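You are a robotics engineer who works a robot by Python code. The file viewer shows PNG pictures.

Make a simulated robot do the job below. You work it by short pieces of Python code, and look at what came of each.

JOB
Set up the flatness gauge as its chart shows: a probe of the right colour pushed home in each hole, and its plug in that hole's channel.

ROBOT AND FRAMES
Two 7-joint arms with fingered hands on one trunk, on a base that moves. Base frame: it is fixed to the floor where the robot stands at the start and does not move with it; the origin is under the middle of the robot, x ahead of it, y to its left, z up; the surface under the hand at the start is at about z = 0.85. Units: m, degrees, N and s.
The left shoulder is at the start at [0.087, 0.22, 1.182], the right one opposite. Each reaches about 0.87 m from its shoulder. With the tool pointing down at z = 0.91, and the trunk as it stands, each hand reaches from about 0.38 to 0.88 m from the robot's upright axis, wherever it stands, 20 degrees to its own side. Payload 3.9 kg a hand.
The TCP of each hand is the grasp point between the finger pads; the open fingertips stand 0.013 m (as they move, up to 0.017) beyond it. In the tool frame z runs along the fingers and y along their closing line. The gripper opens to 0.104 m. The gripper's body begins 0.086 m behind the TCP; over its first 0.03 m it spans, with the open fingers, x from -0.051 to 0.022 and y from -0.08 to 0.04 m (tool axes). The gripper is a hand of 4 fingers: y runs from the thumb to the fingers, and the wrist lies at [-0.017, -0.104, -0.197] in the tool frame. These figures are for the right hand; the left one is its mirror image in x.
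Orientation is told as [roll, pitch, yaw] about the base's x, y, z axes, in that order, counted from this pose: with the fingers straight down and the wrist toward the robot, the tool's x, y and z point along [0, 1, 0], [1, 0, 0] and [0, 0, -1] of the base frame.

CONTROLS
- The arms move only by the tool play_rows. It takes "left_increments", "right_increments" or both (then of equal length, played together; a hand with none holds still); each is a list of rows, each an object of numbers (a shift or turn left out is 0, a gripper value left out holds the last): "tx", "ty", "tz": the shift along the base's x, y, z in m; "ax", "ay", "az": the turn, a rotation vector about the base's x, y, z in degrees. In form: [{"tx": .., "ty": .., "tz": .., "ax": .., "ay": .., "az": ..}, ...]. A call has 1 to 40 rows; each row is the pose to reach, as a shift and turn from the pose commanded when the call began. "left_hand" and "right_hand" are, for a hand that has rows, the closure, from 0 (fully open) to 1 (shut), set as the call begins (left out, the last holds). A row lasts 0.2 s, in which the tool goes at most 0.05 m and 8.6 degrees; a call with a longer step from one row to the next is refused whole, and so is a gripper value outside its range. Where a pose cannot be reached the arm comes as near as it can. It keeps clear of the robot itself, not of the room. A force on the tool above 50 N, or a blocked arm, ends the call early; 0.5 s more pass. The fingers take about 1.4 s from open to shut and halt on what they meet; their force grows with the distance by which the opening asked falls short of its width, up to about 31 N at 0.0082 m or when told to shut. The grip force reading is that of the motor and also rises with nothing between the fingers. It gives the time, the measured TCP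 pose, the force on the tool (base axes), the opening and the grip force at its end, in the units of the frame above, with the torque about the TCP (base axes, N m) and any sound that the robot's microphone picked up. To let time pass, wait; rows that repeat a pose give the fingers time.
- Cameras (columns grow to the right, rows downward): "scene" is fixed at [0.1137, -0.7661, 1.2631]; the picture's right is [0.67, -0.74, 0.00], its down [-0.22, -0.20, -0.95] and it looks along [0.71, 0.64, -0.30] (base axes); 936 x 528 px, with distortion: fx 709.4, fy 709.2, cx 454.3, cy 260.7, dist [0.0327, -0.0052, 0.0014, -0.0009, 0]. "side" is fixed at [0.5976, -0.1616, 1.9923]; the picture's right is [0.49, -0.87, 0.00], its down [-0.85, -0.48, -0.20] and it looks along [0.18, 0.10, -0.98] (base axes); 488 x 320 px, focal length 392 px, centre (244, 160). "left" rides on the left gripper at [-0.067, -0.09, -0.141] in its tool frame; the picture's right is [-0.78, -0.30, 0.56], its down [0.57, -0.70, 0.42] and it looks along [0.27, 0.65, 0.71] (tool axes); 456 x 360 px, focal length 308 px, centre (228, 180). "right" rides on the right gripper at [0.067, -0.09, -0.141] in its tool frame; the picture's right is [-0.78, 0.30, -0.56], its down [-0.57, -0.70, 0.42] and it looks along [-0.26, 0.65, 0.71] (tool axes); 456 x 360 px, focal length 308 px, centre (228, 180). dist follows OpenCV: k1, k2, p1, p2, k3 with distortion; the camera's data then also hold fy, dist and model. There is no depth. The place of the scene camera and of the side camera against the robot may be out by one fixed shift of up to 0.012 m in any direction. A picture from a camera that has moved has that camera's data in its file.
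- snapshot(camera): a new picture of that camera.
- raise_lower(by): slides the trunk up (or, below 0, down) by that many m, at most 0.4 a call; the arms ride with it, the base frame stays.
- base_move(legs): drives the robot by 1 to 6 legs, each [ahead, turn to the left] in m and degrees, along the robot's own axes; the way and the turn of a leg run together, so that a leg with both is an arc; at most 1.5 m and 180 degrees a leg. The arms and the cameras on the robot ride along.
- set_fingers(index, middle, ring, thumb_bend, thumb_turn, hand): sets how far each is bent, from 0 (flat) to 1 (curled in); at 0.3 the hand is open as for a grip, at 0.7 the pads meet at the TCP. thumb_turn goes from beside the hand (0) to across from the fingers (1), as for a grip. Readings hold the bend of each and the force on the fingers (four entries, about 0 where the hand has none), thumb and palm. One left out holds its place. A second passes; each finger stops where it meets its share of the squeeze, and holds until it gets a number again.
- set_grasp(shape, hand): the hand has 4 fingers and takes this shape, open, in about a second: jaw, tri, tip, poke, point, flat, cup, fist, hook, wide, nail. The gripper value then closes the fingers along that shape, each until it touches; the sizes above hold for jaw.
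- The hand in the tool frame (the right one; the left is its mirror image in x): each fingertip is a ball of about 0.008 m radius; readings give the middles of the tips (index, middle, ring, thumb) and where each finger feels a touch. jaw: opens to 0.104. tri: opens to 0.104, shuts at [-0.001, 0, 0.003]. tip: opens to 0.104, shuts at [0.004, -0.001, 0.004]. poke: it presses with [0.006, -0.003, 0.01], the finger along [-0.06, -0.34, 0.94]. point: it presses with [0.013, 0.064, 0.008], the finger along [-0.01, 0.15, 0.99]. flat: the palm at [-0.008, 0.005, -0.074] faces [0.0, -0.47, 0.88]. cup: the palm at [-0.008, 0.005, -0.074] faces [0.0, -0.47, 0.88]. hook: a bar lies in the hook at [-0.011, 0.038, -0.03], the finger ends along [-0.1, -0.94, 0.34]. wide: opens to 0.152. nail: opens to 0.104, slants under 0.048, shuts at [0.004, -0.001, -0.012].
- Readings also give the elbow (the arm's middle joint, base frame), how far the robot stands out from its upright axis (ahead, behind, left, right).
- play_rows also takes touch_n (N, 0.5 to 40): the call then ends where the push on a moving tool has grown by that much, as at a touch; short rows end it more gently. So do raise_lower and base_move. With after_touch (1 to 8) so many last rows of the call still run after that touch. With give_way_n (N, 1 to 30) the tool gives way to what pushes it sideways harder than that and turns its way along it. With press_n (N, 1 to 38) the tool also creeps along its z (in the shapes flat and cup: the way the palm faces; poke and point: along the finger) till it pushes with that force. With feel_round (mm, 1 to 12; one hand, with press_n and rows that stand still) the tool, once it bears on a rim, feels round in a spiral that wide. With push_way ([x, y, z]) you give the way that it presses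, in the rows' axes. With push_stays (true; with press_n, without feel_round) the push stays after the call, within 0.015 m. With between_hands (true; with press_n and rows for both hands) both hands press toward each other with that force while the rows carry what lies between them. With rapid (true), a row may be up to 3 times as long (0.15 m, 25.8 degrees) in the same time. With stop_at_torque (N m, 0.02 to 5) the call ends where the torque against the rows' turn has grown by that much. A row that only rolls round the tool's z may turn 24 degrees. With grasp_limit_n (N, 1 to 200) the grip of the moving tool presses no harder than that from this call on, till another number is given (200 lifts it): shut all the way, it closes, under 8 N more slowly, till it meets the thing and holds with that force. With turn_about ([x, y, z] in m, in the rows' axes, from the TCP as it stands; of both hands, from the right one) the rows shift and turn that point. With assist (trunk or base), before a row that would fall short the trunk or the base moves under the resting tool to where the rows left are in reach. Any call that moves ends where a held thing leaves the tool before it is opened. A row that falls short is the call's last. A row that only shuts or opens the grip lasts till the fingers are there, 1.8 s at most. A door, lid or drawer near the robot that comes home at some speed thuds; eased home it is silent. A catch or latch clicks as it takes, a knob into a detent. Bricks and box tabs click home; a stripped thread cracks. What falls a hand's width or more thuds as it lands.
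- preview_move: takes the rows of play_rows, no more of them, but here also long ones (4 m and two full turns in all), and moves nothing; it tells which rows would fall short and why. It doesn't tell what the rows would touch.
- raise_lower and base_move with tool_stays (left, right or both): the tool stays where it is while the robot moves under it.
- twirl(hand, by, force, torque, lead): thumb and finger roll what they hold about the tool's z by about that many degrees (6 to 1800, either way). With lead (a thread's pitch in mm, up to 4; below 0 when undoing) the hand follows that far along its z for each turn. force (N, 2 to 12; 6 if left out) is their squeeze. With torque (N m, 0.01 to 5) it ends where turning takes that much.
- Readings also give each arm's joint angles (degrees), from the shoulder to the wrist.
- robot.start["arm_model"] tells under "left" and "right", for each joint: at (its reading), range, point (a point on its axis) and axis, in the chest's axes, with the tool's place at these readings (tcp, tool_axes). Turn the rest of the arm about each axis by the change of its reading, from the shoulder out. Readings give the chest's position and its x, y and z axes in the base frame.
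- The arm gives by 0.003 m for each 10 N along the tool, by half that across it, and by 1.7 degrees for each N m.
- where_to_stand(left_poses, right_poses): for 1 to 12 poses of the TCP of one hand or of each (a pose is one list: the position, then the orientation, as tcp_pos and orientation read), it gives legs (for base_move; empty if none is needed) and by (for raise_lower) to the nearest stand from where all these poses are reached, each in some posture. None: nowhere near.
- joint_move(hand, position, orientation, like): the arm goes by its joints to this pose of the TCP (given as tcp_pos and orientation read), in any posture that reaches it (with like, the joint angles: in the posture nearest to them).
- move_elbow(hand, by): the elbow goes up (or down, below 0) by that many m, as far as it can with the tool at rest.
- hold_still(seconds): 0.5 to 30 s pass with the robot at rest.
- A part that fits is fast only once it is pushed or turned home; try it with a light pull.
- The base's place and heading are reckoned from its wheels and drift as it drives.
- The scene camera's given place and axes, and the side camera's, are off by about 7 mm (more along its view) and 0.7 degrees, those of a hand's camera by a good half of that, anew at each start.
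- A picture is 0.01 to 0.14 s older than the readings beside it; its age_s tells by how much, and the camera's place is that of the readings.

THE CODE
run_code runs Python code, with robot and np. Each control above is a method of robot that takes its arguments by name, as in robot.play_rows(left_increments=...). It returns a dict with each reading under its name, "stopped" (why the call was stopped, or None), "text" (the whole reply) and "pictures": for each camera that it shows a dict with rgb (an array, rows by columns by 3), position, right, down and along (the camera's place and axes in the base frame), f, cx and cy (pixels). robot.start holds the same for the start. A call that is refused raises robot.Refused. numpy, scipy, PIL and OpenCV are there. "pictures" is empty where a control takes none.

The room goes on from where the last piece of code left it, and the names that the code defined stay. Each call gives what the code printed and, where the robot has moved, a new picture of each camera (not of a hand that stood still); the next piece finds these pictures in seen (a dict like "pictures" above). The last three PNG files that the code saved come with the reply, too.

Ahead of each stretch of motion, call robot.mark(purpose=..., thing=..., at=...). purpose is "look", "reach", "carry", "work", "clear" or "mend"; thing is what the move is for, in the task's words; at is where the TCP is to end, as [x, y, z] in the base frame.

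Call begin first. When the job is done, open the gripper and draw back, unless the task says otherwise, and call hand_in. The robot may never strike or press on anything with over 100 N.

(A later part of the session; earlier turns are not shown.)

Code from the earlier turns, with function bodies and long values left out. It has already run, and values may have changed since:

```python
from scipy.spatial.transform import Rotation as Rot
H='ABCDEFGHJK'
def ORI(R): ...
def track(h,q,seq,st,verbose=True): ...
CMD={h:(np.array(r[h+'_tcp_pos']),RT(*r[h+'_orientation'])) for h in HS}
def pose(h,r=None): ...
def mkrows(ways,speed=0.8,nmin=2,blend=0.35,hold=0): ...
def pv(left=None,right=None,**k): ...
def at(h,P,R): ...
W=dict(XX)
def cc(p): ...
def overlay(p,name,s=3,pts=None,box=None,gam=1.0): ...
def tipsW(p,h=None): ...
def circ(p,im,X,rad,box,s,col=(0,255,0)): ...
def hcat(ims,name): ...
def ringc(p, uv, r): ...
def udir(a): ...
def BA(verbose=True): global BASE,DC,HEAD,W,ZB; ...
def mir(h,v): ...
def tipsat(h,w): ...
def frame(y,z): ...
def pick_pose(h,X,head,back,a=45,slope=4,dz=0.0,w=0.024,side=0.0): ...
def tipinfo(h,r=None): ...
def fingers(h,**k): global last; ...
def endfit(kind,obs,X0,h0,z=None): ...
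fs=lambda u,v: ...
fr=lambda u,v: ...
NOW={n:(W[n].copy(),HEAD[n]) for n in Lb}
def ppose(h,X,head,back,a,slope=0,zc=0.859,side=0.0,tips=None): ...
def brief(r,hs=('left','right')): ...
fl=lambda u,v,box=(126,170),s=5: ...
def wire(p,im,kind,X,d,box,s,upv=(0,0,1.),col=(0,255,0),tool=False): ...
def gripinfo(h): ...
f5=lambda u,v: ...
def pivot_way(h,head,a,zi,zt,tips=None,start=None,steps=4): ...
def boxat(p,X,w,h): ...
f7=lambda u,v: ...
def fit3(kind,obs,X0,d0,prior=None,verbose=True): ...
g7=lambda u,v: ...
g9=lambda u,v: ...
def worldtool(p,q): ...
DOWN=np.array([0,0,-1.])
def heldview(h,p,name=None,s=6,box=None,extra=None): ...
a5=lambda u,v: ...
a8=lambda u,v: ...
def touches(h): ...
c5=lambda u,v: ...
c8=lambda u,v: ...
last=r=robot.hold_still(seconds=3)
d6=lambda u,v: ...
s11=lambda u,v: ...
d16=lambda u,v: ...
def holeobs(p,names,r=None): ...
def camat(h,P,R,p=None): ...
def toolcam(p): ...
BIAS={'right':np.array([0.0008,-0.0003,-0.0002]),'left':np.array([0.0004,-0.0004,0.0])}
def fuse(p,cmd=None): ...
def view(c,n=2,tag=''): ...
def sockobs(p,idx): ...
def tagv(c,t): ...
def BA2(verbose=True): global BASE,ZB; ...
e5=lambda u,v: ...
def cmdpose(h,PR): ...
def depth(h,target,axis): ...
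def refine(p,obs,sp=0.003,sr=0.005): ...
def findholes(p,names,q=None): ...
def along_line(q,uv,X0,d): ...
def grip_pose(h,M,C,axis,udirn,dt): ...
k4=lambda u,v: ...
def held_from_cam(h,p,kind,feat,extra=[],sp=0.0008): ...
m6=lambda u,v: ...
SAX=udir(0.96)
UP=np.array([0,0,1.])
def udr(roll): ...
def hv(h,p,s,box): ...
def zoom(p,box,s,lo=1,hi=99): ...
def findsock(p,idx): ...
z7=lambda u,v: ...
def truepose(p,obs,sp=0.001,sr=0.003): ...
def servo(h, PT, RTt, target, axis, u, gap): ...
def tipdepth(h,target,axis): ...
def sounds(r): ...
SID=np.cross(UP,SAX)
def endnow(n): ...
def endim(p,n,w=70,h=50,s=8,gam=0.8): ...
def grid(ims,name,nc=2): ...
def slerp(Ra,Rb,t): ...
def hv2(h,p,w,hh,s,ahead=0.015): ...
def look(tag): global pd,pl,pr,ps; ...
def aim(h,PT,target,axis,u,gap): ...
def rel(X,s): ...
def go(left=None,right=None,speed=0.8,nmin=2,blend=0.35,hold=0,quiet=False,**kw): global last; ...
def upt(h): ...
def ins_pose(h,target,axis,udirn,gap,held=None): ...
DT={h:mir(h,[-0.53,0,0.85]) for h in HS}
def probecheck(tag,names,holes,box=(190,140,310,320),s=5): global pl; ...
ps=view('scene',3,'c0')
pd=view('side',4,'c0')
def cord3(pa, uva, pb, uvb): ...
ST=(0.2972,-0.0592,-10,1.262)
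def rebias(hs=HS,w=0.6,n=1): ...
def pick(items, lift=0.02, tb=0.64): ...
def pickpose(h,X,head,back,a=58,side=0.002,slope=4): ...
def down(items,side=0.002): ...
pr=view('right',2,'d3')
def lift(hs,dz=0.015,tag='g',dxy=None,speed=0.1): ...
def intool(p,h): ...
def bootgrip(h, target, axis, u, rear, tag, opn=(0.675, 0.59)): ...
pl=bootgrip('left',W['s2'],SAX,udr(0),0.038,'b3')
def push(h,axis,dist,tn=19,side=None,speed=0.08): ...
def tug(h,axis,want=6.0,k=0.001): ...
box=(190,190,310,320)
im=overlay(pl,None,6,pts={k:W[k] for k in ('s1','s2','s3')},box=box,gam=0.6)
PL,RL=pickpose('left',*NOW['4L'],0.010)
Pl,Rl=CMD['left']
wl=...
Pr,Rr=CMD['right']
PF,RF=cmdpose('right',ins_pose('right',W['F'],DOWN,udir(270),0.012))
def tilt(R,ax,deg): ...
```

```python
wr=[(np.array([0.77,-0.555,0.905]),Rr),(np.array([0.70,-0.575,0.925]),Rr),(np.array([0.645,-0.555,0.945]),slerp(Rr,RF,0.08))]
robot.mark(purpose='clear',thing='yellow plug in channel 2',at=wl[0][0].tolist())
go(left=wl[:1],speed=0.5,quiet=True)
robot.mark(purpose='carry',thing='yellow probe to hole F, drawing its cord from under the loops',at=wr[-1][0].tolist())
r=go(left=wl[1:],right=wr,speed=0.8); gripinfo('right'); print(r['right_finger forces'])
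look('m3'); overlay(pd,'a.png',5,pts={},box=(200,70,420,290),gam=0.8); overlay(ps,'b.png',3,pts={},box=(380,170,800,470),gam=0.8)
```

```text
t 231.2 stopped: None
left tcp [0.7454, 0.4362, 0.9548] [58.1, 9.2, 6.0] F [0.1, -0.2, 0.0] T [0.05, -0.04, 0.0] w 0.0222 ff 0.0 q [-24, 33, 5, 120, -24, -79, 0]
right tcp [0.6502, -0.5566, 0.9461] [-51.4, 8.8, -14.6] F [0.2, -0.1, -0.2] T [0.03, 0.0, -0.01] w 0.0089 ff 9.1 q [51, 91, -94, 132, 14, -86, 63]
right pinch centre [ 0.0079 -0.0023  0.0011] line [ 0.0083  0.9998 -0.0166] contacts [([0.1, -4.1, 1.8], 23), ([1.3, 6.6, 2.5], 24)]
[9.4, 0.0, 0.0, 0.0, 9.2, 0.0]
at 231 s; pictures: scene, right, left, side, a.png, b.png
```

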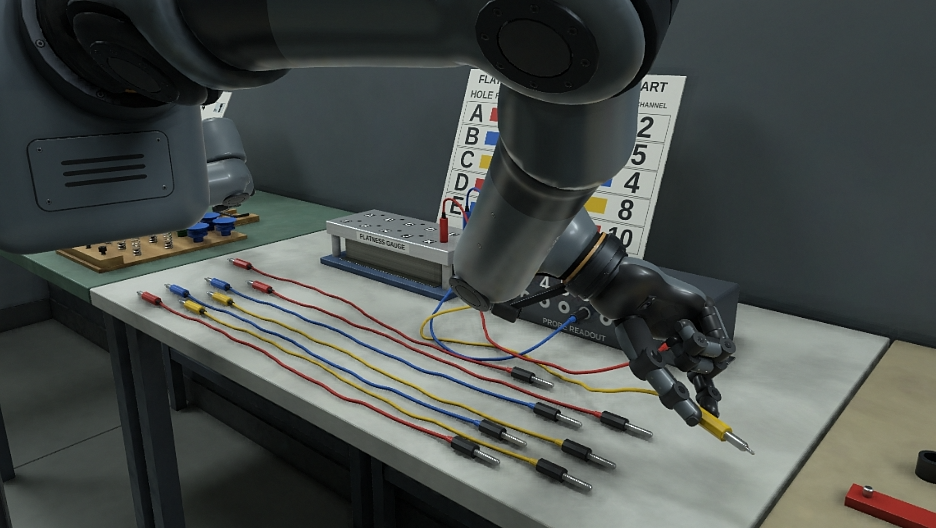

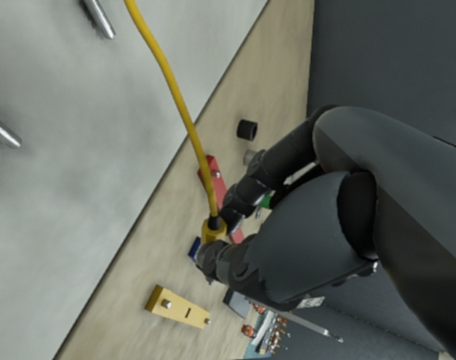

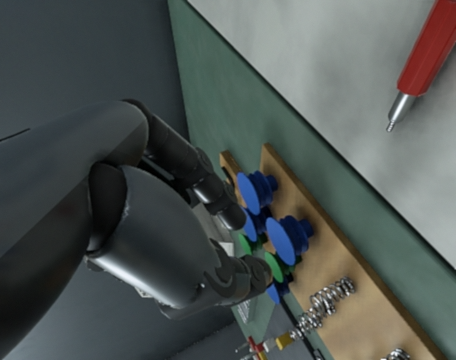

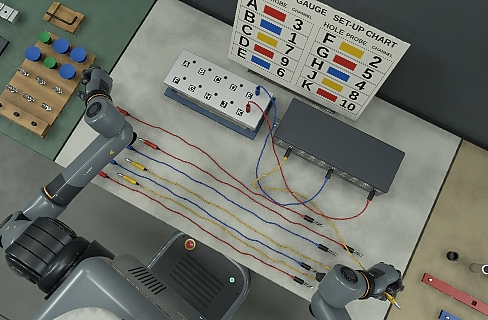

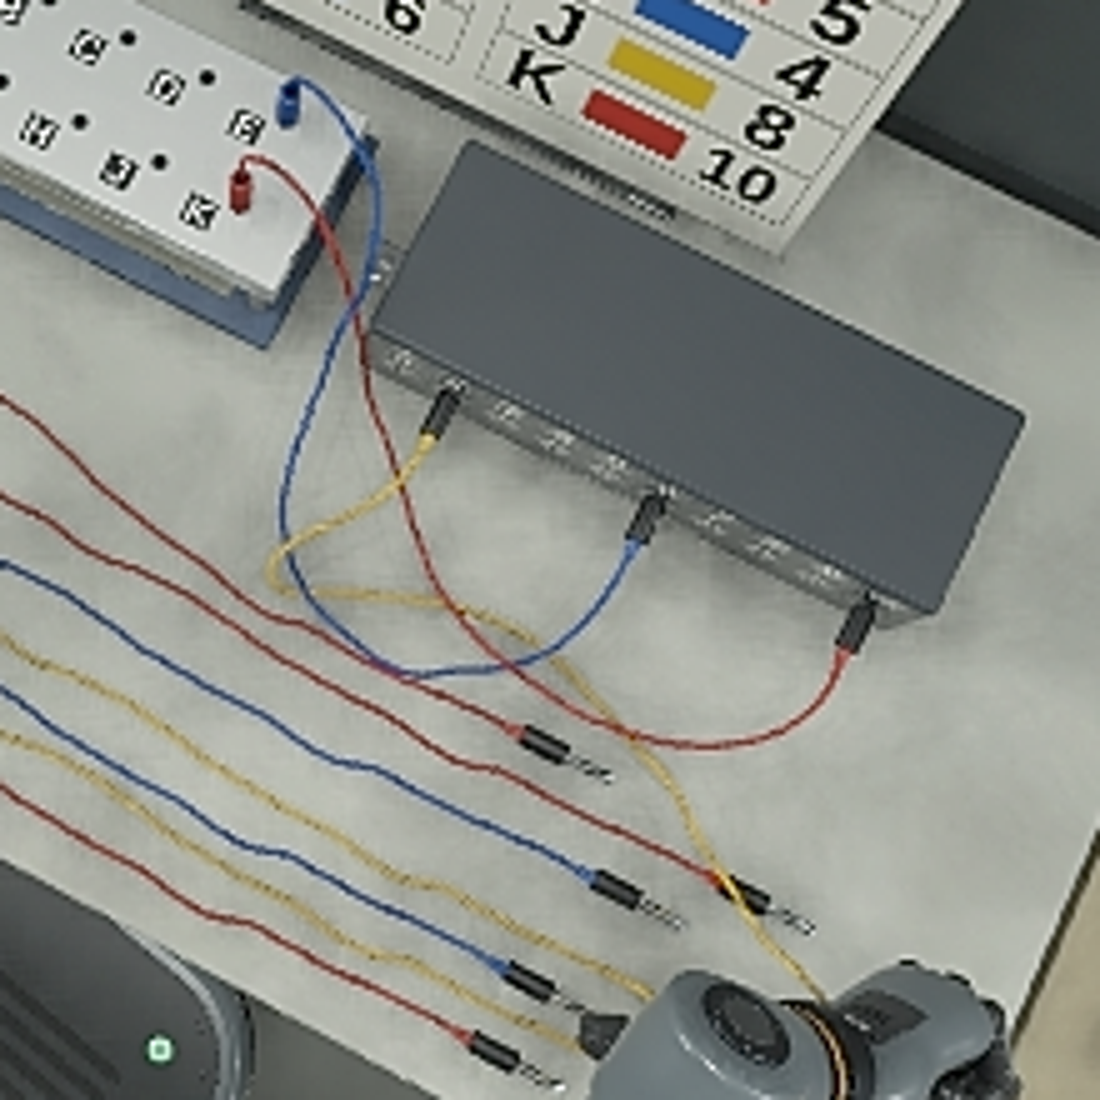

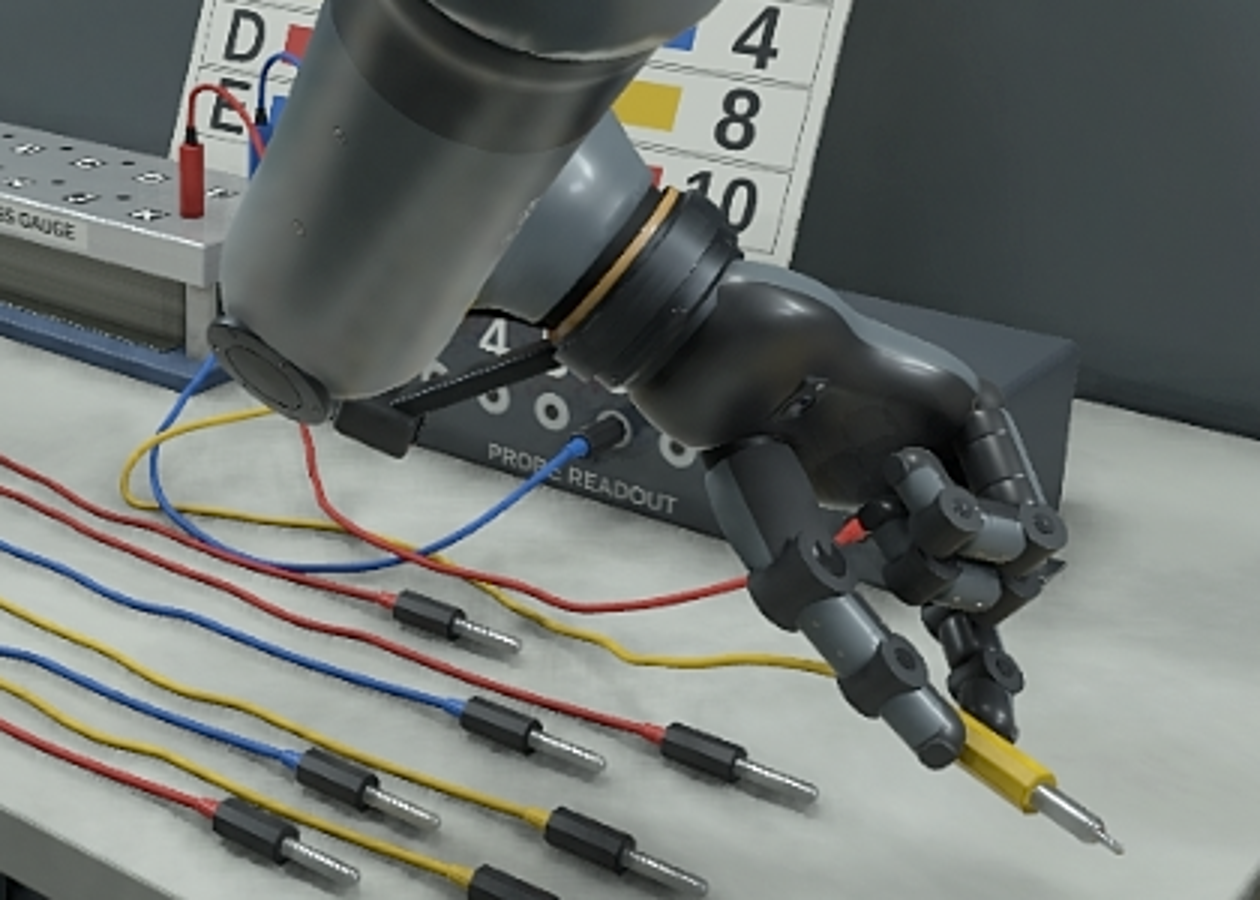

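```python
rebias(('right',),0.5); PF,RF=cmdpose('right',ins_pose('right',W['F'],DOWN,udir(270),0.012)); R1=CMD['right'][1]
for xs,fs,z in (((0.66,0.69,0.73),(0.1,0.35,0.65),1.0),((0.68,0.72,0.75),(0.1,0.35,0.65),1.0),((0.67,0.71,0.75),(0.0,0.1,0.45),1.0),((0.70,0.74,0.77),(0.2,0.45,0.75),1.02)):
    wr=[(np.array([xs[0],-0.38,z]),slerp(R1,RF,fs[0])),(np.array([xs[1],-0.15,z+0.02]),slerp(R1,RF,fs[1])),(np.array([xs[2],0.06,z+0.04]),slerp(R1,RF,fs[2])),(np.array([0.81,0.18,1.045]),slerp(R1,RF,0.93)),(PF+UP*0.03,RF),(PF,RF)]
    print(xs,fs); pv(right=wr,speed=0.75)
```

```text
right err-bias [ 0.3 -2.1 -0.6]
(0.66, 0.69, 0.73) (0.1, 0.35, 0.65)
rows 26
every row is in reach
right fingertips at the last pose, as now bent (base frame): [[0.921, 0.206, 1.0], [0.903, 0.159, 1.039], [0.9, 0.141, 1.033], [0.897, 0.206, 0.999]]
(0.68, 0.72, 0.75) (0.1, 0.35, 0.65)
rows 25
every row is in reach
right fingertips at the last pose, as now bent (base frame): [[0.921, 0.206, 1.0], [0.903, 0.159, 1.039], [0.9, 0.141, 1.033], [0.897, 0.206, 0.999]]
(0.67, 0.71, 0.75) (0.0, 0.1, 0.45)
rows 28
every row is in reach
right fingertips at the last pose, as now bent (base frame): [[0.921, 0.206, 1.0], [0.903, 0.159, 1.039], [0.9, 0.141, 1.033], [0.897, 0.206, 0.999]]
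(0.7, 0.74, 0.77) (0.2, 0.45, 0.75)
rows 25
every row is in reach
right fingertips at the last pose, as now bent (base frame): [[0.921, 0.206, 1.0], [0.903, 0.159, 1.039], [0.9, 0.141, 1.033], [0.897, 0.206, 0.999]]
at 231 s; pictures: scene, side
```

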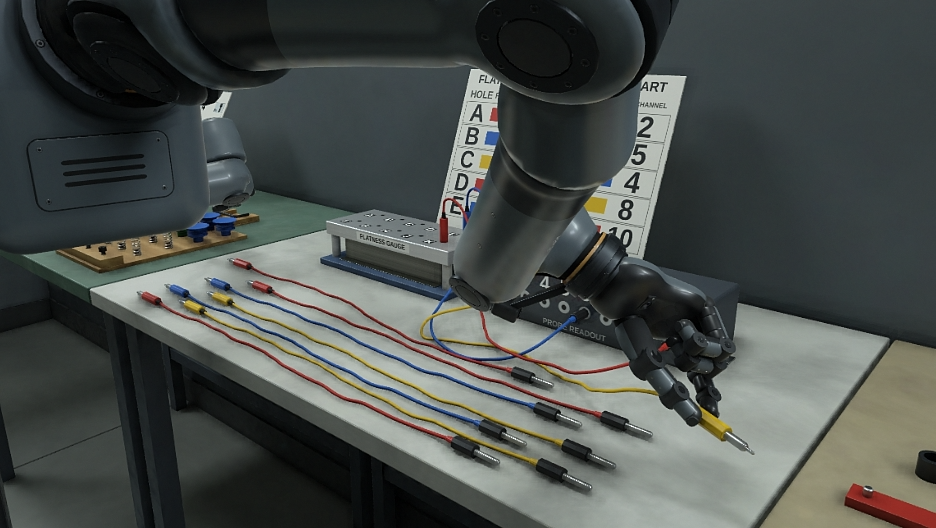

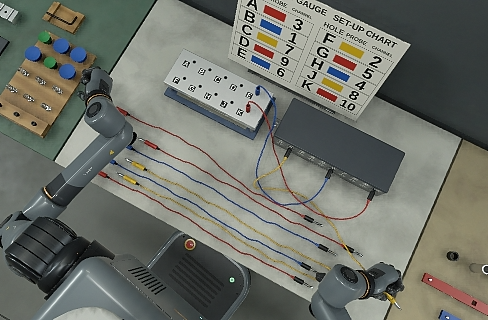

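```python
xs,fs,z=((0.66,0.69,0.73),(0.1,0.35,0.65),1.0)
wr=[(np.array([xs[0],-0.38,z]),slerp(R1,RF,fs[0])),(np.array([xs[1],-0.15,z+0.02]),slerp(R1,RF,fs[1])),(np.array([xs[2],0.06,z+0.04]),slerp(R1,RF,fs[2])),(np.array([0.81,0.18,1.045]),slerp(R1,RF,0.93)),(PF+UP*0.03,RF),(PF,RF)]
robot.mark(purpose='carry',thing='yellow probe to hole F',at=PF.tolist())
r=go(right=wr[:3],speed=0.7); gripinfo('right'); print(r['right_finger forces'])
look('m4'); overlay(ps,'b.png',3.5,pts={},box=(280,150,720,430),gam=0.8)
```

```text
t 235.8 stopped: None
right tcp [0.7371, 0.0628, 1.0409] [3.2, 4.6, -3.4] F [-0.5, -0.8, 0.0] T [-0.03, 0.03, -0.02] w 0.0084 ff 9.6 q [86, 16, -82, 111, 51, -90, 108]
right pinch centre [ 0.008  -0.0016  0.0013] line [-0.0044  0.9994 -0.0351] contacts [([1.1, -2.9, 2.5], 41), ([1.2, 5.6, 2.5], 28)]
[9.4, 0.0, 0.0, 0.0, 9.0, 0.1]
at 236 s; pictures: scene, right, side, b.png
```

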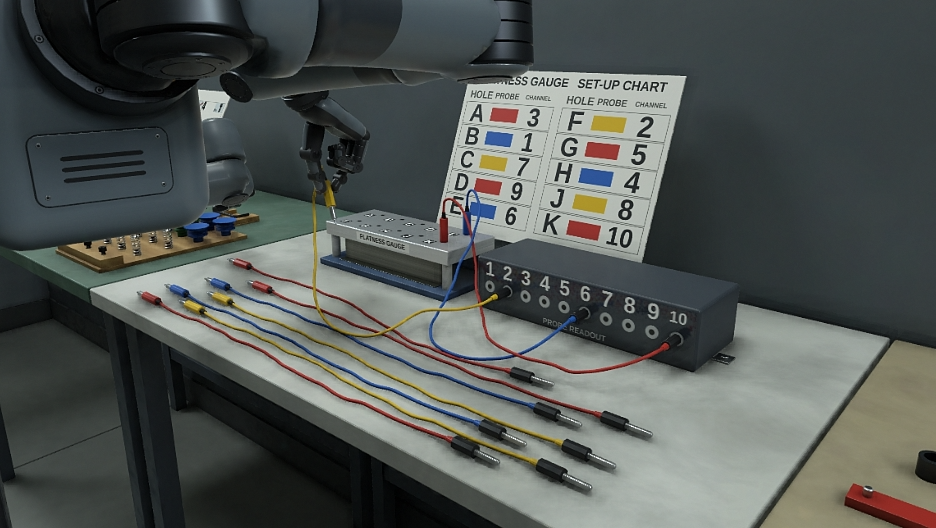

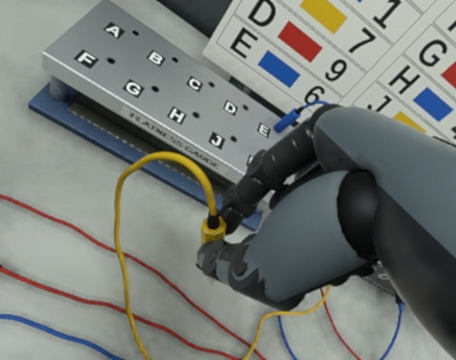

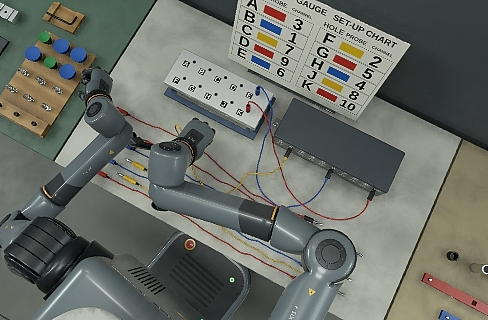

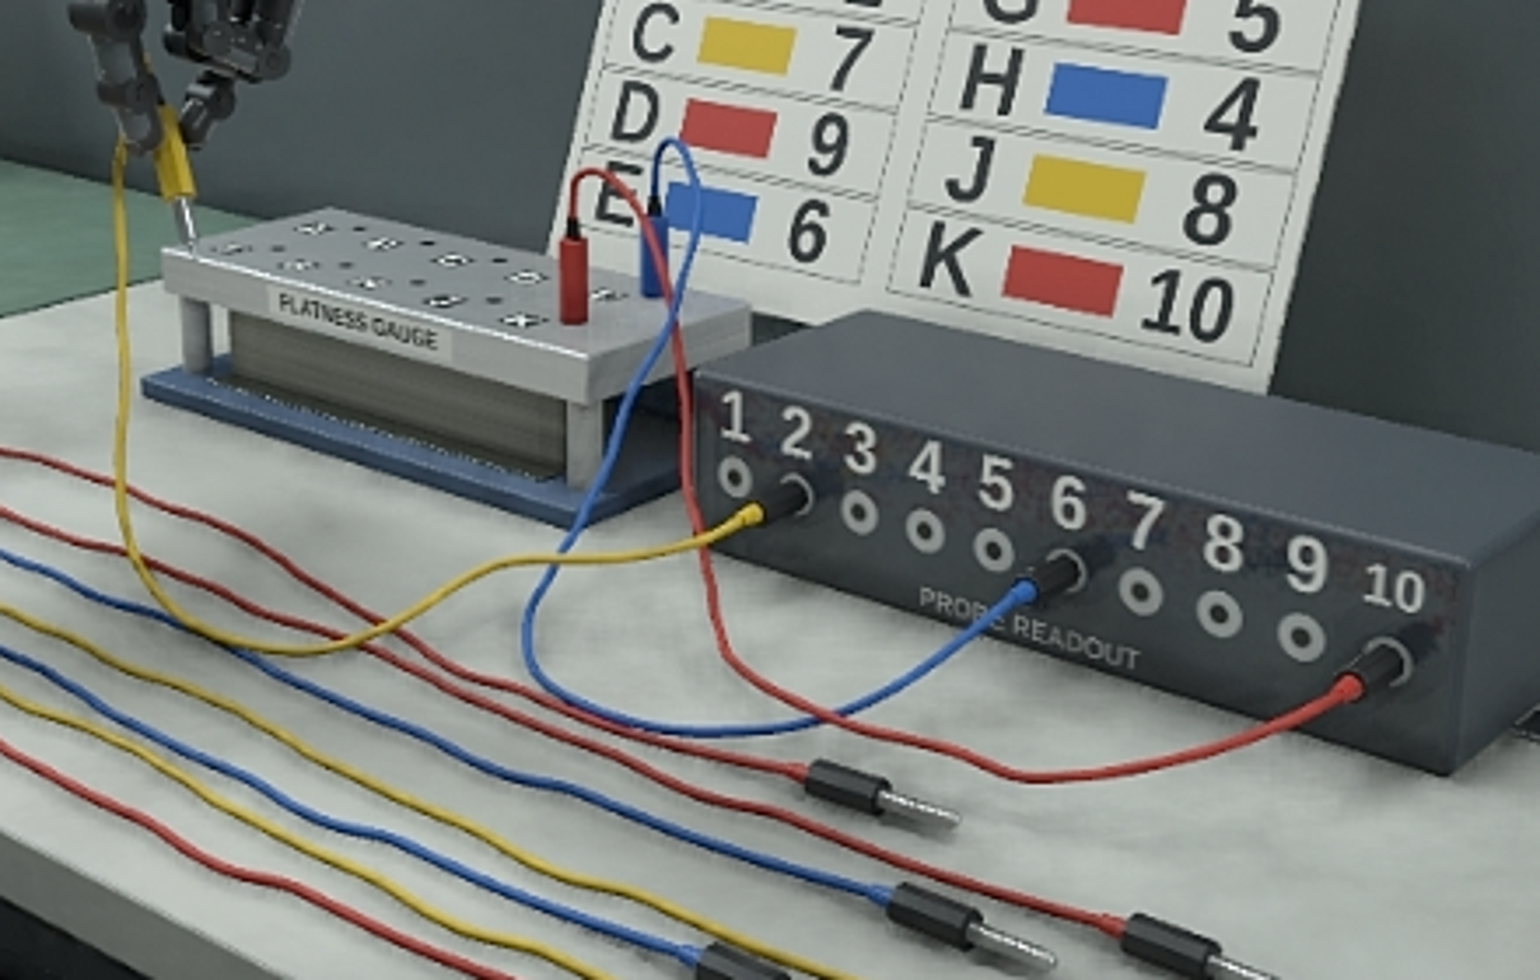

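```python
r=go(right=wr[3:],speed=0.6); gripinfo('right'); print(r['right_finger forces']); rebias(('right',),0.5)
look('f0'); hcat([zoom(pr,(180,200,240,310),8),hv2('right',pr,110,110,5,0.025),hv2('right',ps,60,70,8,0.025)],'a.png')
```

```text
t 238.6 stopped: None
right tcp [0.9116, 0.1983, 0.9965] [31.7, -1.3, 0.2] F [-0.5, -0.4, 0.4] T [-0.01, 0.02, -0.01] w 0.0081 ff 9.5 q [87, -5, -93, 58, 46, -37, 110]
right pinch centre [ 0.008  -0.0016  0.0013] line [-0.0044  0.9994 -0.0351] contacts [([0.8, -4.2, 1.8], 23), ([1.2, 5.8, 2.7], 29)]
[9.4, 0.1, 0.0, 0.1, 9.1, 0.0]
right err-bias [ 1.5  0.3 -0.8]
at 239 s; pictures: scene, right, side, a.png
```

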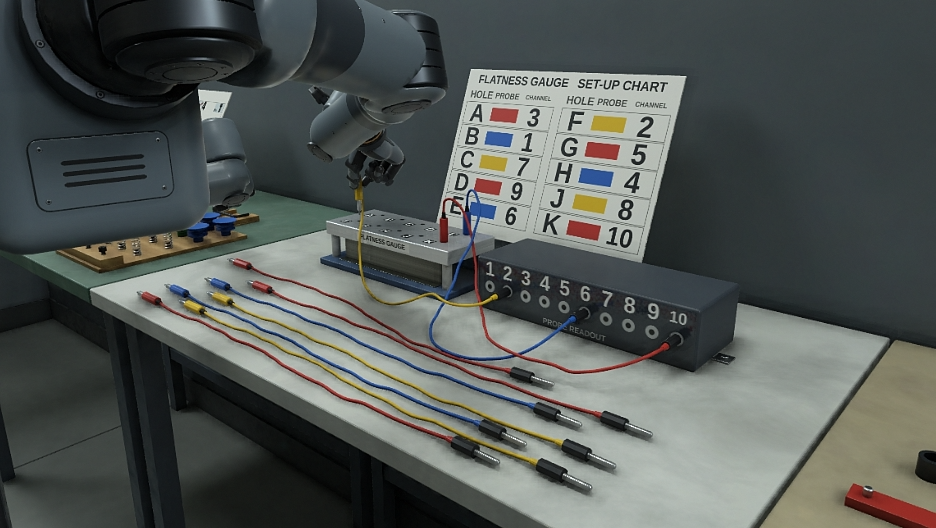

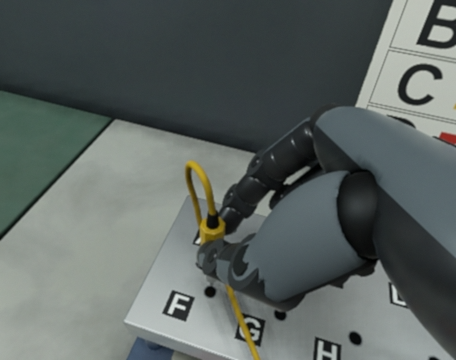

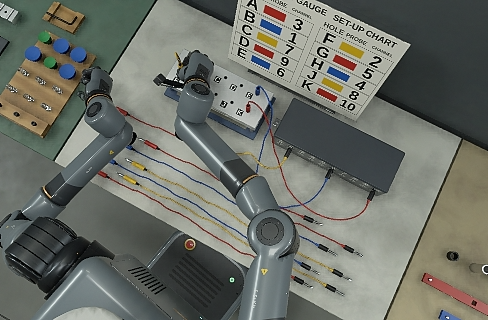

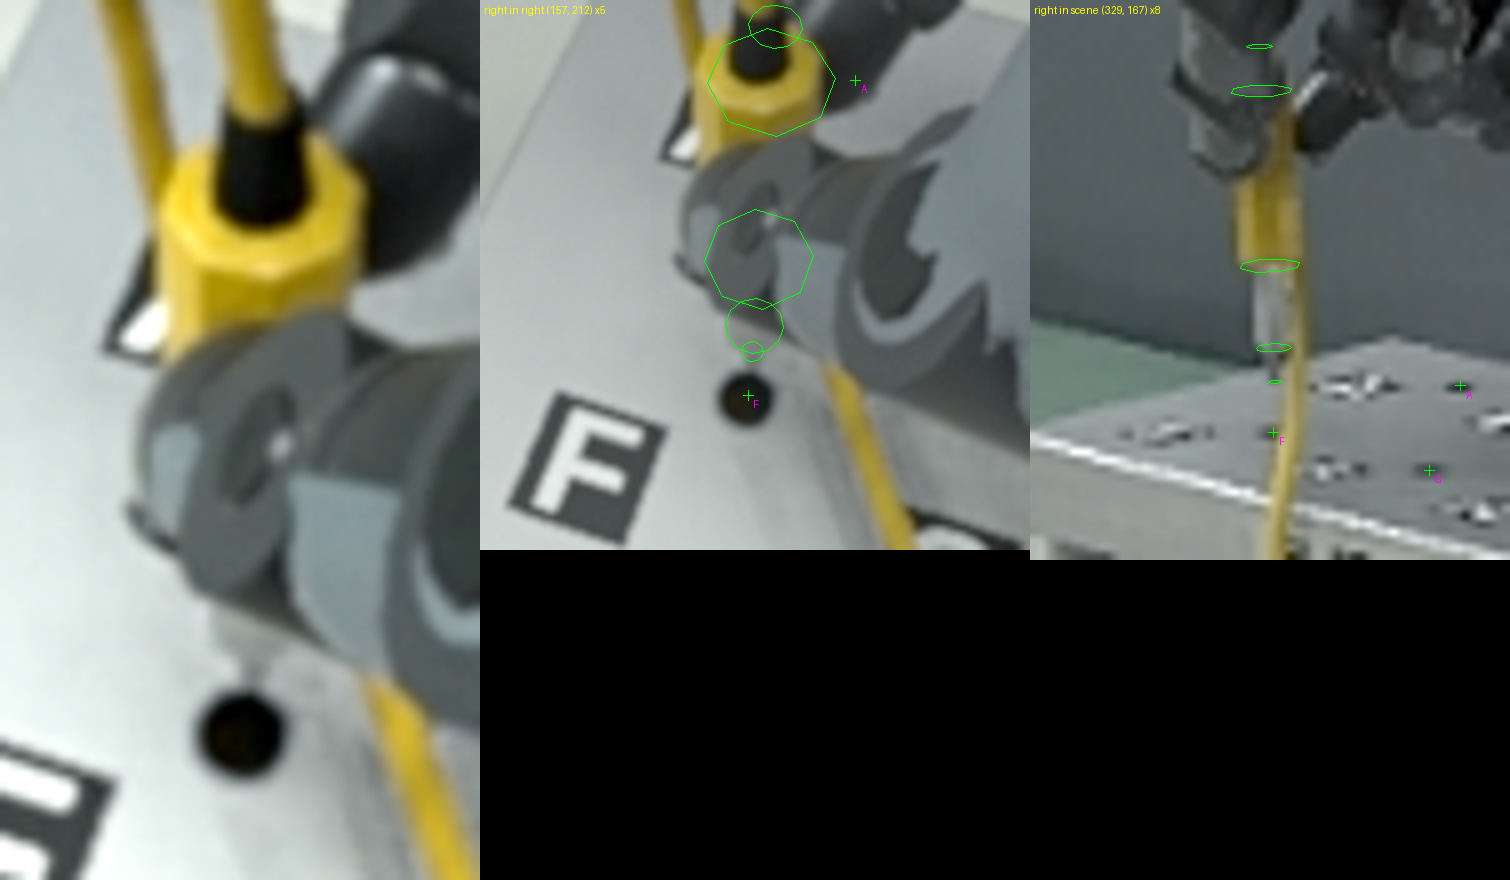

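```python
held_from_cam('right',pr,'probe',[('rear',(212.75,225.6),0.7),('boot',(212.1,213.5),1.2),('tip',(211.5,284),0.6)],extra=[(intool(ps,'right'),'front',(329+(1270-1030)/8,167+263/8),0.6),(intool(ps,'right'),'tip',(329+(1274-1030)/8,167+380/8),0.7)],sp=0.003)
o=findholes(pr,['F','H']); print(o); PT=truepose(pr,o)
AF=aim('right',PT,W['F'],DOWN,udir(270),0.003)
```

```text
probe [ 0.006  -0.0015  0.0128] [-0.5577 -0.0558  0.8282] [-0.2 -0.2  0.6  0.3  0.3 -0.1 -0.6  0.1 -0.3  0.2 -1.   0.  -0.7]
pinch along -10.7 off [-3.9  0.  -2.6] tilt 56.0
{'F': array([210.6743, 291.5915]), 'H': array([355.3164, 338.5304])}
refine [ 0.  -0.5 -0.4  0.5 -1.2 -3.9] res 0.6
right tip gap 12.8 off [ 0.2 -0.3  0. ] axis err 2.9 move [ -2.   -1.9 -10.1] true-cmd [ 6.6 -0.1  1.6]
at 239 s; pictures: none, as the robot has not moved
```

```python
robot.mark(purpose='work',thing='yellow probe into hole F',at=(AF[0]+DOWN*0.03).tolist())
r=go(right=[AF,(AF[0]+DOWN*0.022,AF[1])],speed=0.12,touch_n=3.5,blend=0.05,hold=1); depth('right',W['F'],DOWN); print(r['right_finger forces']); gripinfo('right')
look('f1'); hcat([hv2('right',pr,110,110,6,0.015),hv2('right',ps,60,70,9,0.015)],'a.png')
```

```text
t 240.9 stopped: stopped in row 9 (right hand): the force on the tool changed by as much as was asked; the commanded pose now lies on the row's line, as far along as the tool got
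right tcp [0.9091, 0.1961, 0.9681] [33.8, -3.0, -0.4] F [0.0, 0.3, -2.3] T [-0.02, 0.0, 0.01] w 0.0081 ff 8.4 q [84, -6, -97, 57, 36, -33, 119]
tip in by 16.3 mm, off [-0.7 -0.7  0. ]
[9.1, 0.0, 0.0, 0.0, 8.7, 0.0]
right pinch centre [ 0.008  -0.0016  0.0013] line [-0.0044  0.9994 -0.0351] contacts [([1.0, -3.6, 1.9], 29), ([1.1, 6.8, 1.1], 15)]
at 241 s; pictures: scene, right, side, a.png
```

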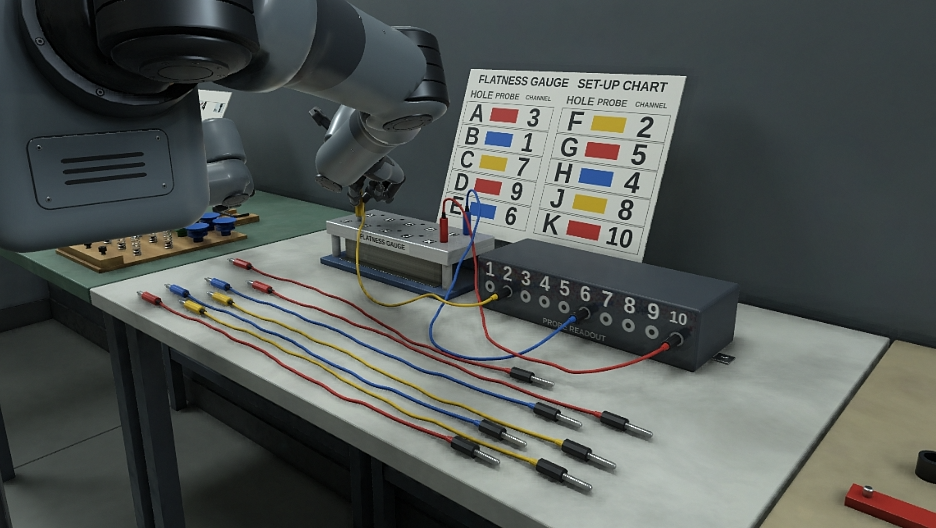

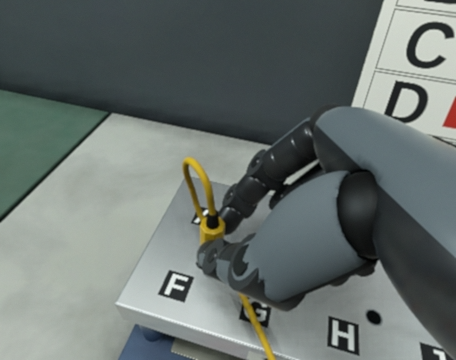

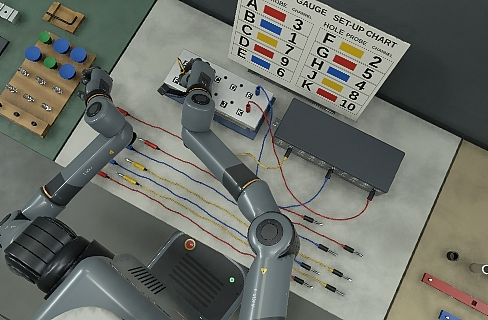

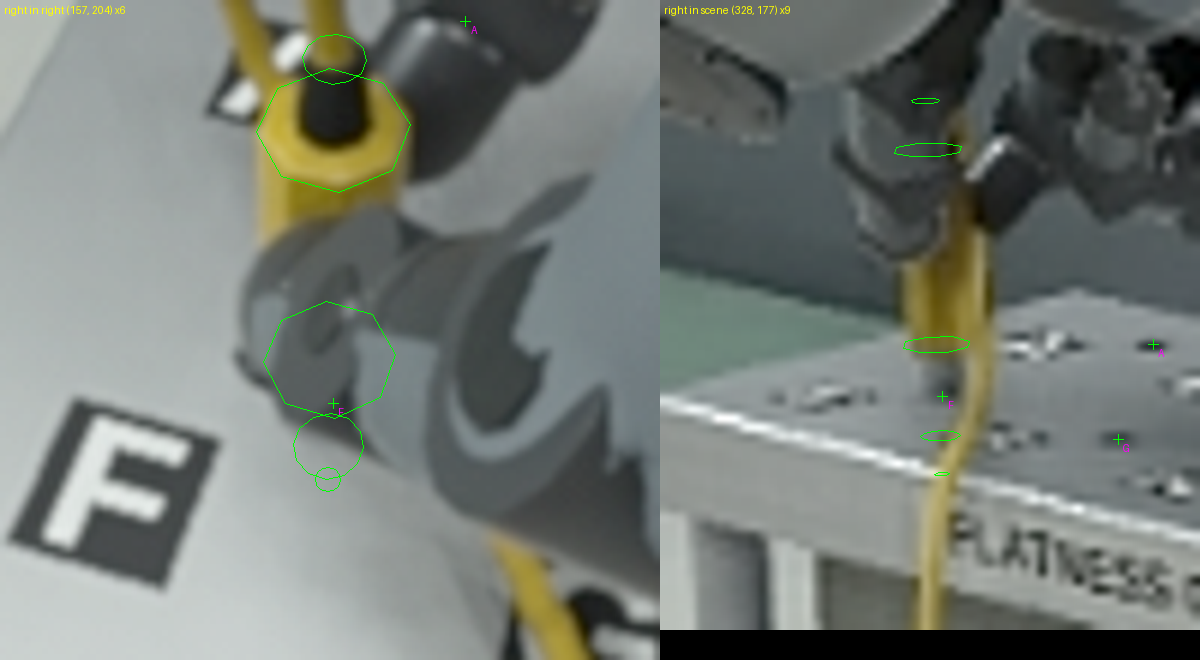

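```python
def bodygrip(h,target,axis,u,at,tag,opn=(0.68,0.585),cl=(0.735,0.655),holes=None):
    r=fingers(h,index=opn[0],thumb_bend=opn[1],thumb_turn=0.95); rebias((h,),0.7)
    if holes:
        p=view(h,2,tag+'o'); PT=truepose(p,findholes(p,holes)); print('true-cmd',np.round(1000*(PT[0]-CMD[h][0]),1),'bias',np.round(1000*BIAS[h],1)); BIAS[h]=0.3*BIAS[h]+0.7*(PT[0]-CMD[h][0])
    Pb,Rb=grip_pose(h,mir(h,[0.0072,-0.0055,0.003]),target-axis*at,axis,u,DT[h])
    go(**{h:[(Pb,Rb)]},speed=0.3,quiet=True)
    r=fingers(h,index=cl[0],thumb_bend=cl[1]); gripinfo(h)
    p=view(h,2,tag); P,R=p['pose']; uu=np.array(u,float); sd=np.cross(uu,axis)
    for i in (0,3):
        e=P+R@np.array(r[h+'_fingertips'][i])-target; print(i,'along,side,up',np.round(1000*np.array([e@axis,e@sd,e@uu]),1))
    return p
pr=bodygrip('right',W['F'],DOWN,udir(270),0.040,'f2',holes=['H']); overlay(pr,'a.png',5,pts={k:W[k] for k in H},box=(150,150,300,320),gam=0.8)
```

```text
right w 0.0208 ff 0.1 bend [0.68, 1.0, 1.0, 0.59, 0.96] F [0.0, -0.6, 0.3] stopped None
right index [0.9192 0.2045 0.9712] thumb [0.8827 0.2035 0.9693] tool [0.0083 0.0105 0.0039] [ 0.0073 -0.026   0.0032] forces [0.2, 0.0, 0.0, 0.0, 0.0, 0.0] {}
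right err-bias [-0.1 -0.8  1.2]
refine [ 0.2 -0.4  0.1  0.8  0.2 -0.5] res 0.1
true-cmd [ 6.4 -0.9  2.5] bias [ 5.7 -1.   1.8]
right w 0.0094 ff 15.7 bend [0.71, 1.0, 1.0, 0.69, 0.96] F [-1.4, -0.3, 0.7] stopped None
right index [0.9202 0.2077 0.9694] thumb [0.8966 0.2096 0.9682] tool [0.007  0.0068 0.0019] [ 0.008  -0.0168  0.004 ] forces [14.6, 0.1, 0.0, 0.0, 16.1, 0.0] {'right_touch': [[0.0075, 0.0019, 0.0027], None, None, [0.0066, -0.0119, 0.0041]]}
right pinch centre [ 0.0075 -0.005   0.0029] line [-0.0422  0.9952 -0.0886] contacts [([0.5, -4.9, 0.8], 5), ([-1.4, 4.9, 0.1], 15)]
0 along,side,up [-40.5  11.7   0.6]
3 along,side,up [-39.3 -11.9  -1.3]
at 244 s; pictures: scene, right, side, a.png
```

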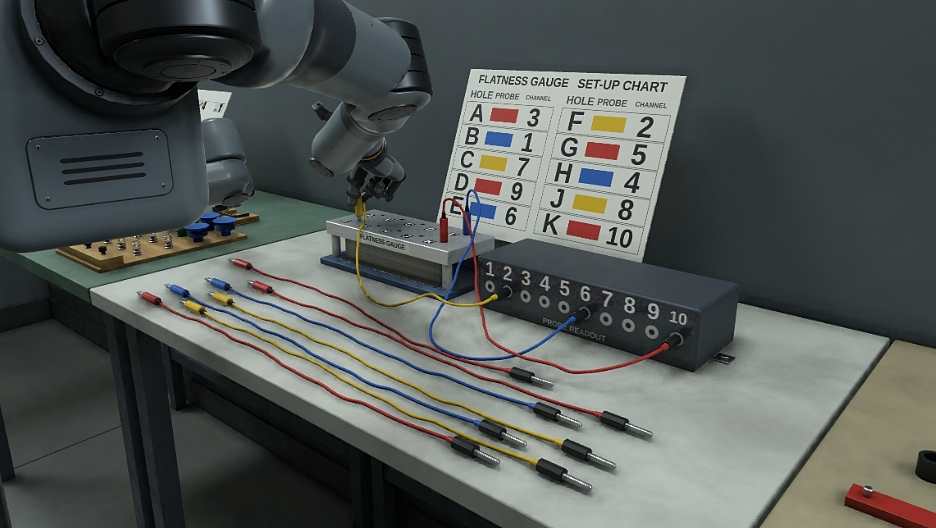

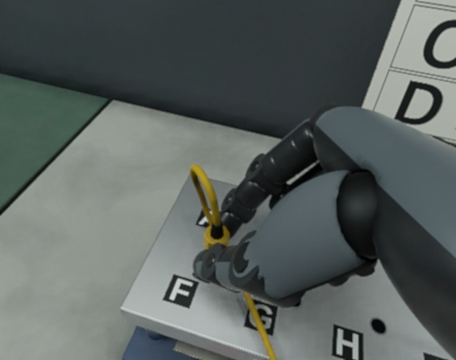

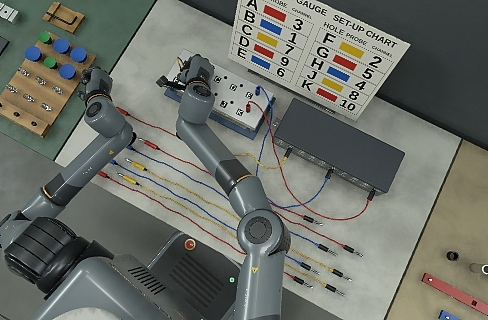

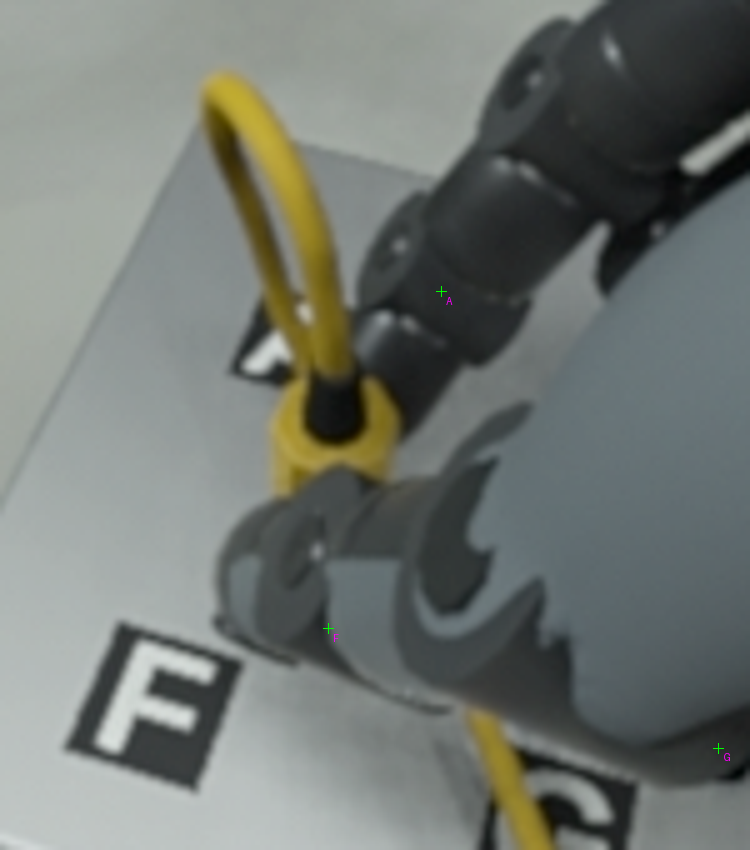

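```python
r=push('right',DOWN,0.024,tn=13)
look('f3'); X=W['F']+UP*0.02; box=boxat(ps,X,50,60); im=overlay(ps,None,10,pts={'F':W['F']},box=box,gam=0.8); wire(ps,im,'probe',X,DOWN,box,10,upv=(1,0,0)); im.save('a.png')
```

```text
t 246.4 stopped: stopped in row 8 (right hand): the force on the tool changed by as much as was asked; the commanded pose now lies on the row's line, as far along as the tool got
right tcp [0.9149, 0.1999, 0.9531] [32.0, 0.4, -0.1] F [3.5, 1.5, -0.2] T [-0.01, 0.06, -0.08] w 0.0096 ff 9.2 q [84, -10, -97, 49, 48, -32, 109]
  | heard: snap
[11.2, 0.1, 0.0, 0.0, 6.5, 0.0] cmd [ -1.1  -0.2 -15.7] moved [  1.5  -0.8 -14.2]
right pinch centre [ 0.0054 -0.0095  0.0015] line [ 0.1499  0.9867 -0.0625] contacts [([-0.7, -3.8, 0.1], 3), ([0.4, 6.5, 0.4], 9)]
at 246 s; pictures: scene, right, side, a.png
```

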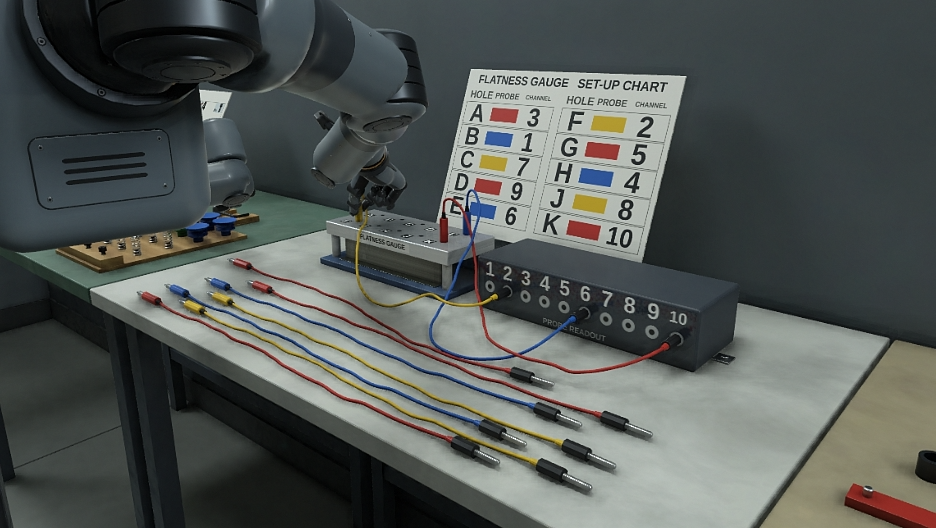

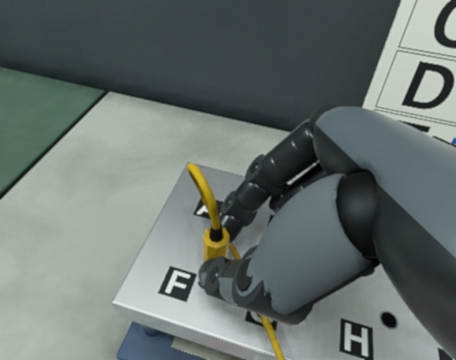

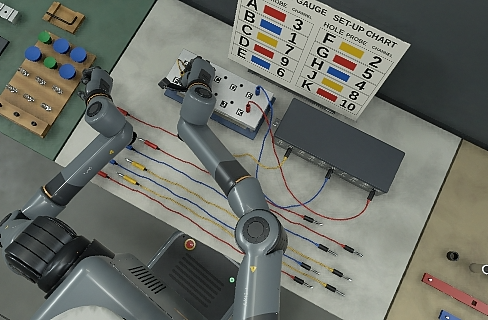

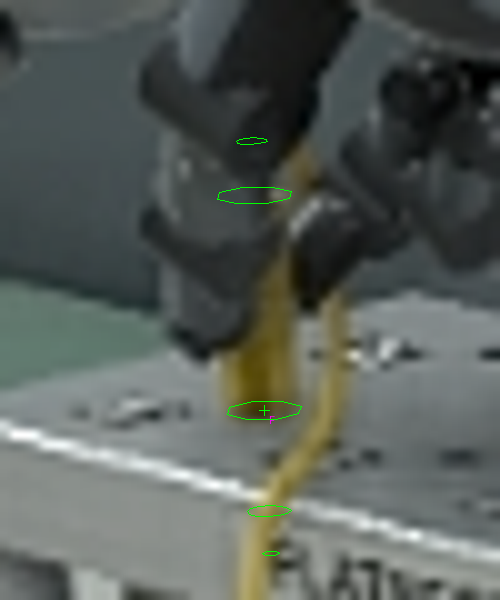

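```python
robot.mark(purpose='work',thing='light pull on the yellow probe in hole F',at=(CMD['right'][0]+UP*0.007).tolist())
r=tug('right',DOWN,want=6,k=0.0012)
robot.mark(purpose='clear',thing='yellow probe in hole F',at=CMD['right'][0].tolist())
fingers('right',index=0.67,thumb_bend=0.57,thumb_turn=0.95); rebias(('right',),0.8)
look('f4'); im=overlay(ps,None,10,pts={'F':W['F']},box=box,gam=0.8); wire(ps,im,'probe',X,DOWN,box,10,upv=(1,0,0))
hcat([im,endim(ps,'4L'),endim(ps,'4R')],'a.png'); grid([endim(pd,'4L',47,33,12),endim(pd,'4R',47,33,12),endim(pl,'4L',140,100,4)],'b.png',3)
```

```text
t 247.6 stopped: None
right tcp [0.9148, 0.1999, 0.9581] [31.4, 0.1, -0.1] F [-0.1, -3.4, -1.6] T [-0.07, -0.05, 0.05] w 0.01 ff 9.0 q [85, -10, -97, 50, 48, -33, 108]
mean [-0.83, -2.93, -1.3] [9.3, 0.0, 0.0, 0.1, 8.9, 0.1] cmd [2.1 0.9 7. ] moved [-0.1  0.   5. ]
right pinch centre [ 0.0097 -0.0077  0.0027] line [-0.169   0.9849 -0.0371] contacts [([0.4, -5.5, 0.6], 7), ([-0.3, 6.2, -0.3], 7)]
right w 0.0258 ff 0.0 bend [0.67, 1.0, 1.0, 0.57, 0.96] F [-0.7, -0.7, -0.5] stopped None
right index [0.9268 0.2113 0.9626] thumb [0.8862 0.2099 0.9624] tool [0.0076 0.0116 0.0038] [ 0.0063 -0.029   0.0031] forces [0.1, 0.0, 0.1, 0.0, 0.1, 0.0] {}
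right err-bias [0.1 1.2 1.7]
at 249 s; pictures: scene, right, side, a.png, b.png
```

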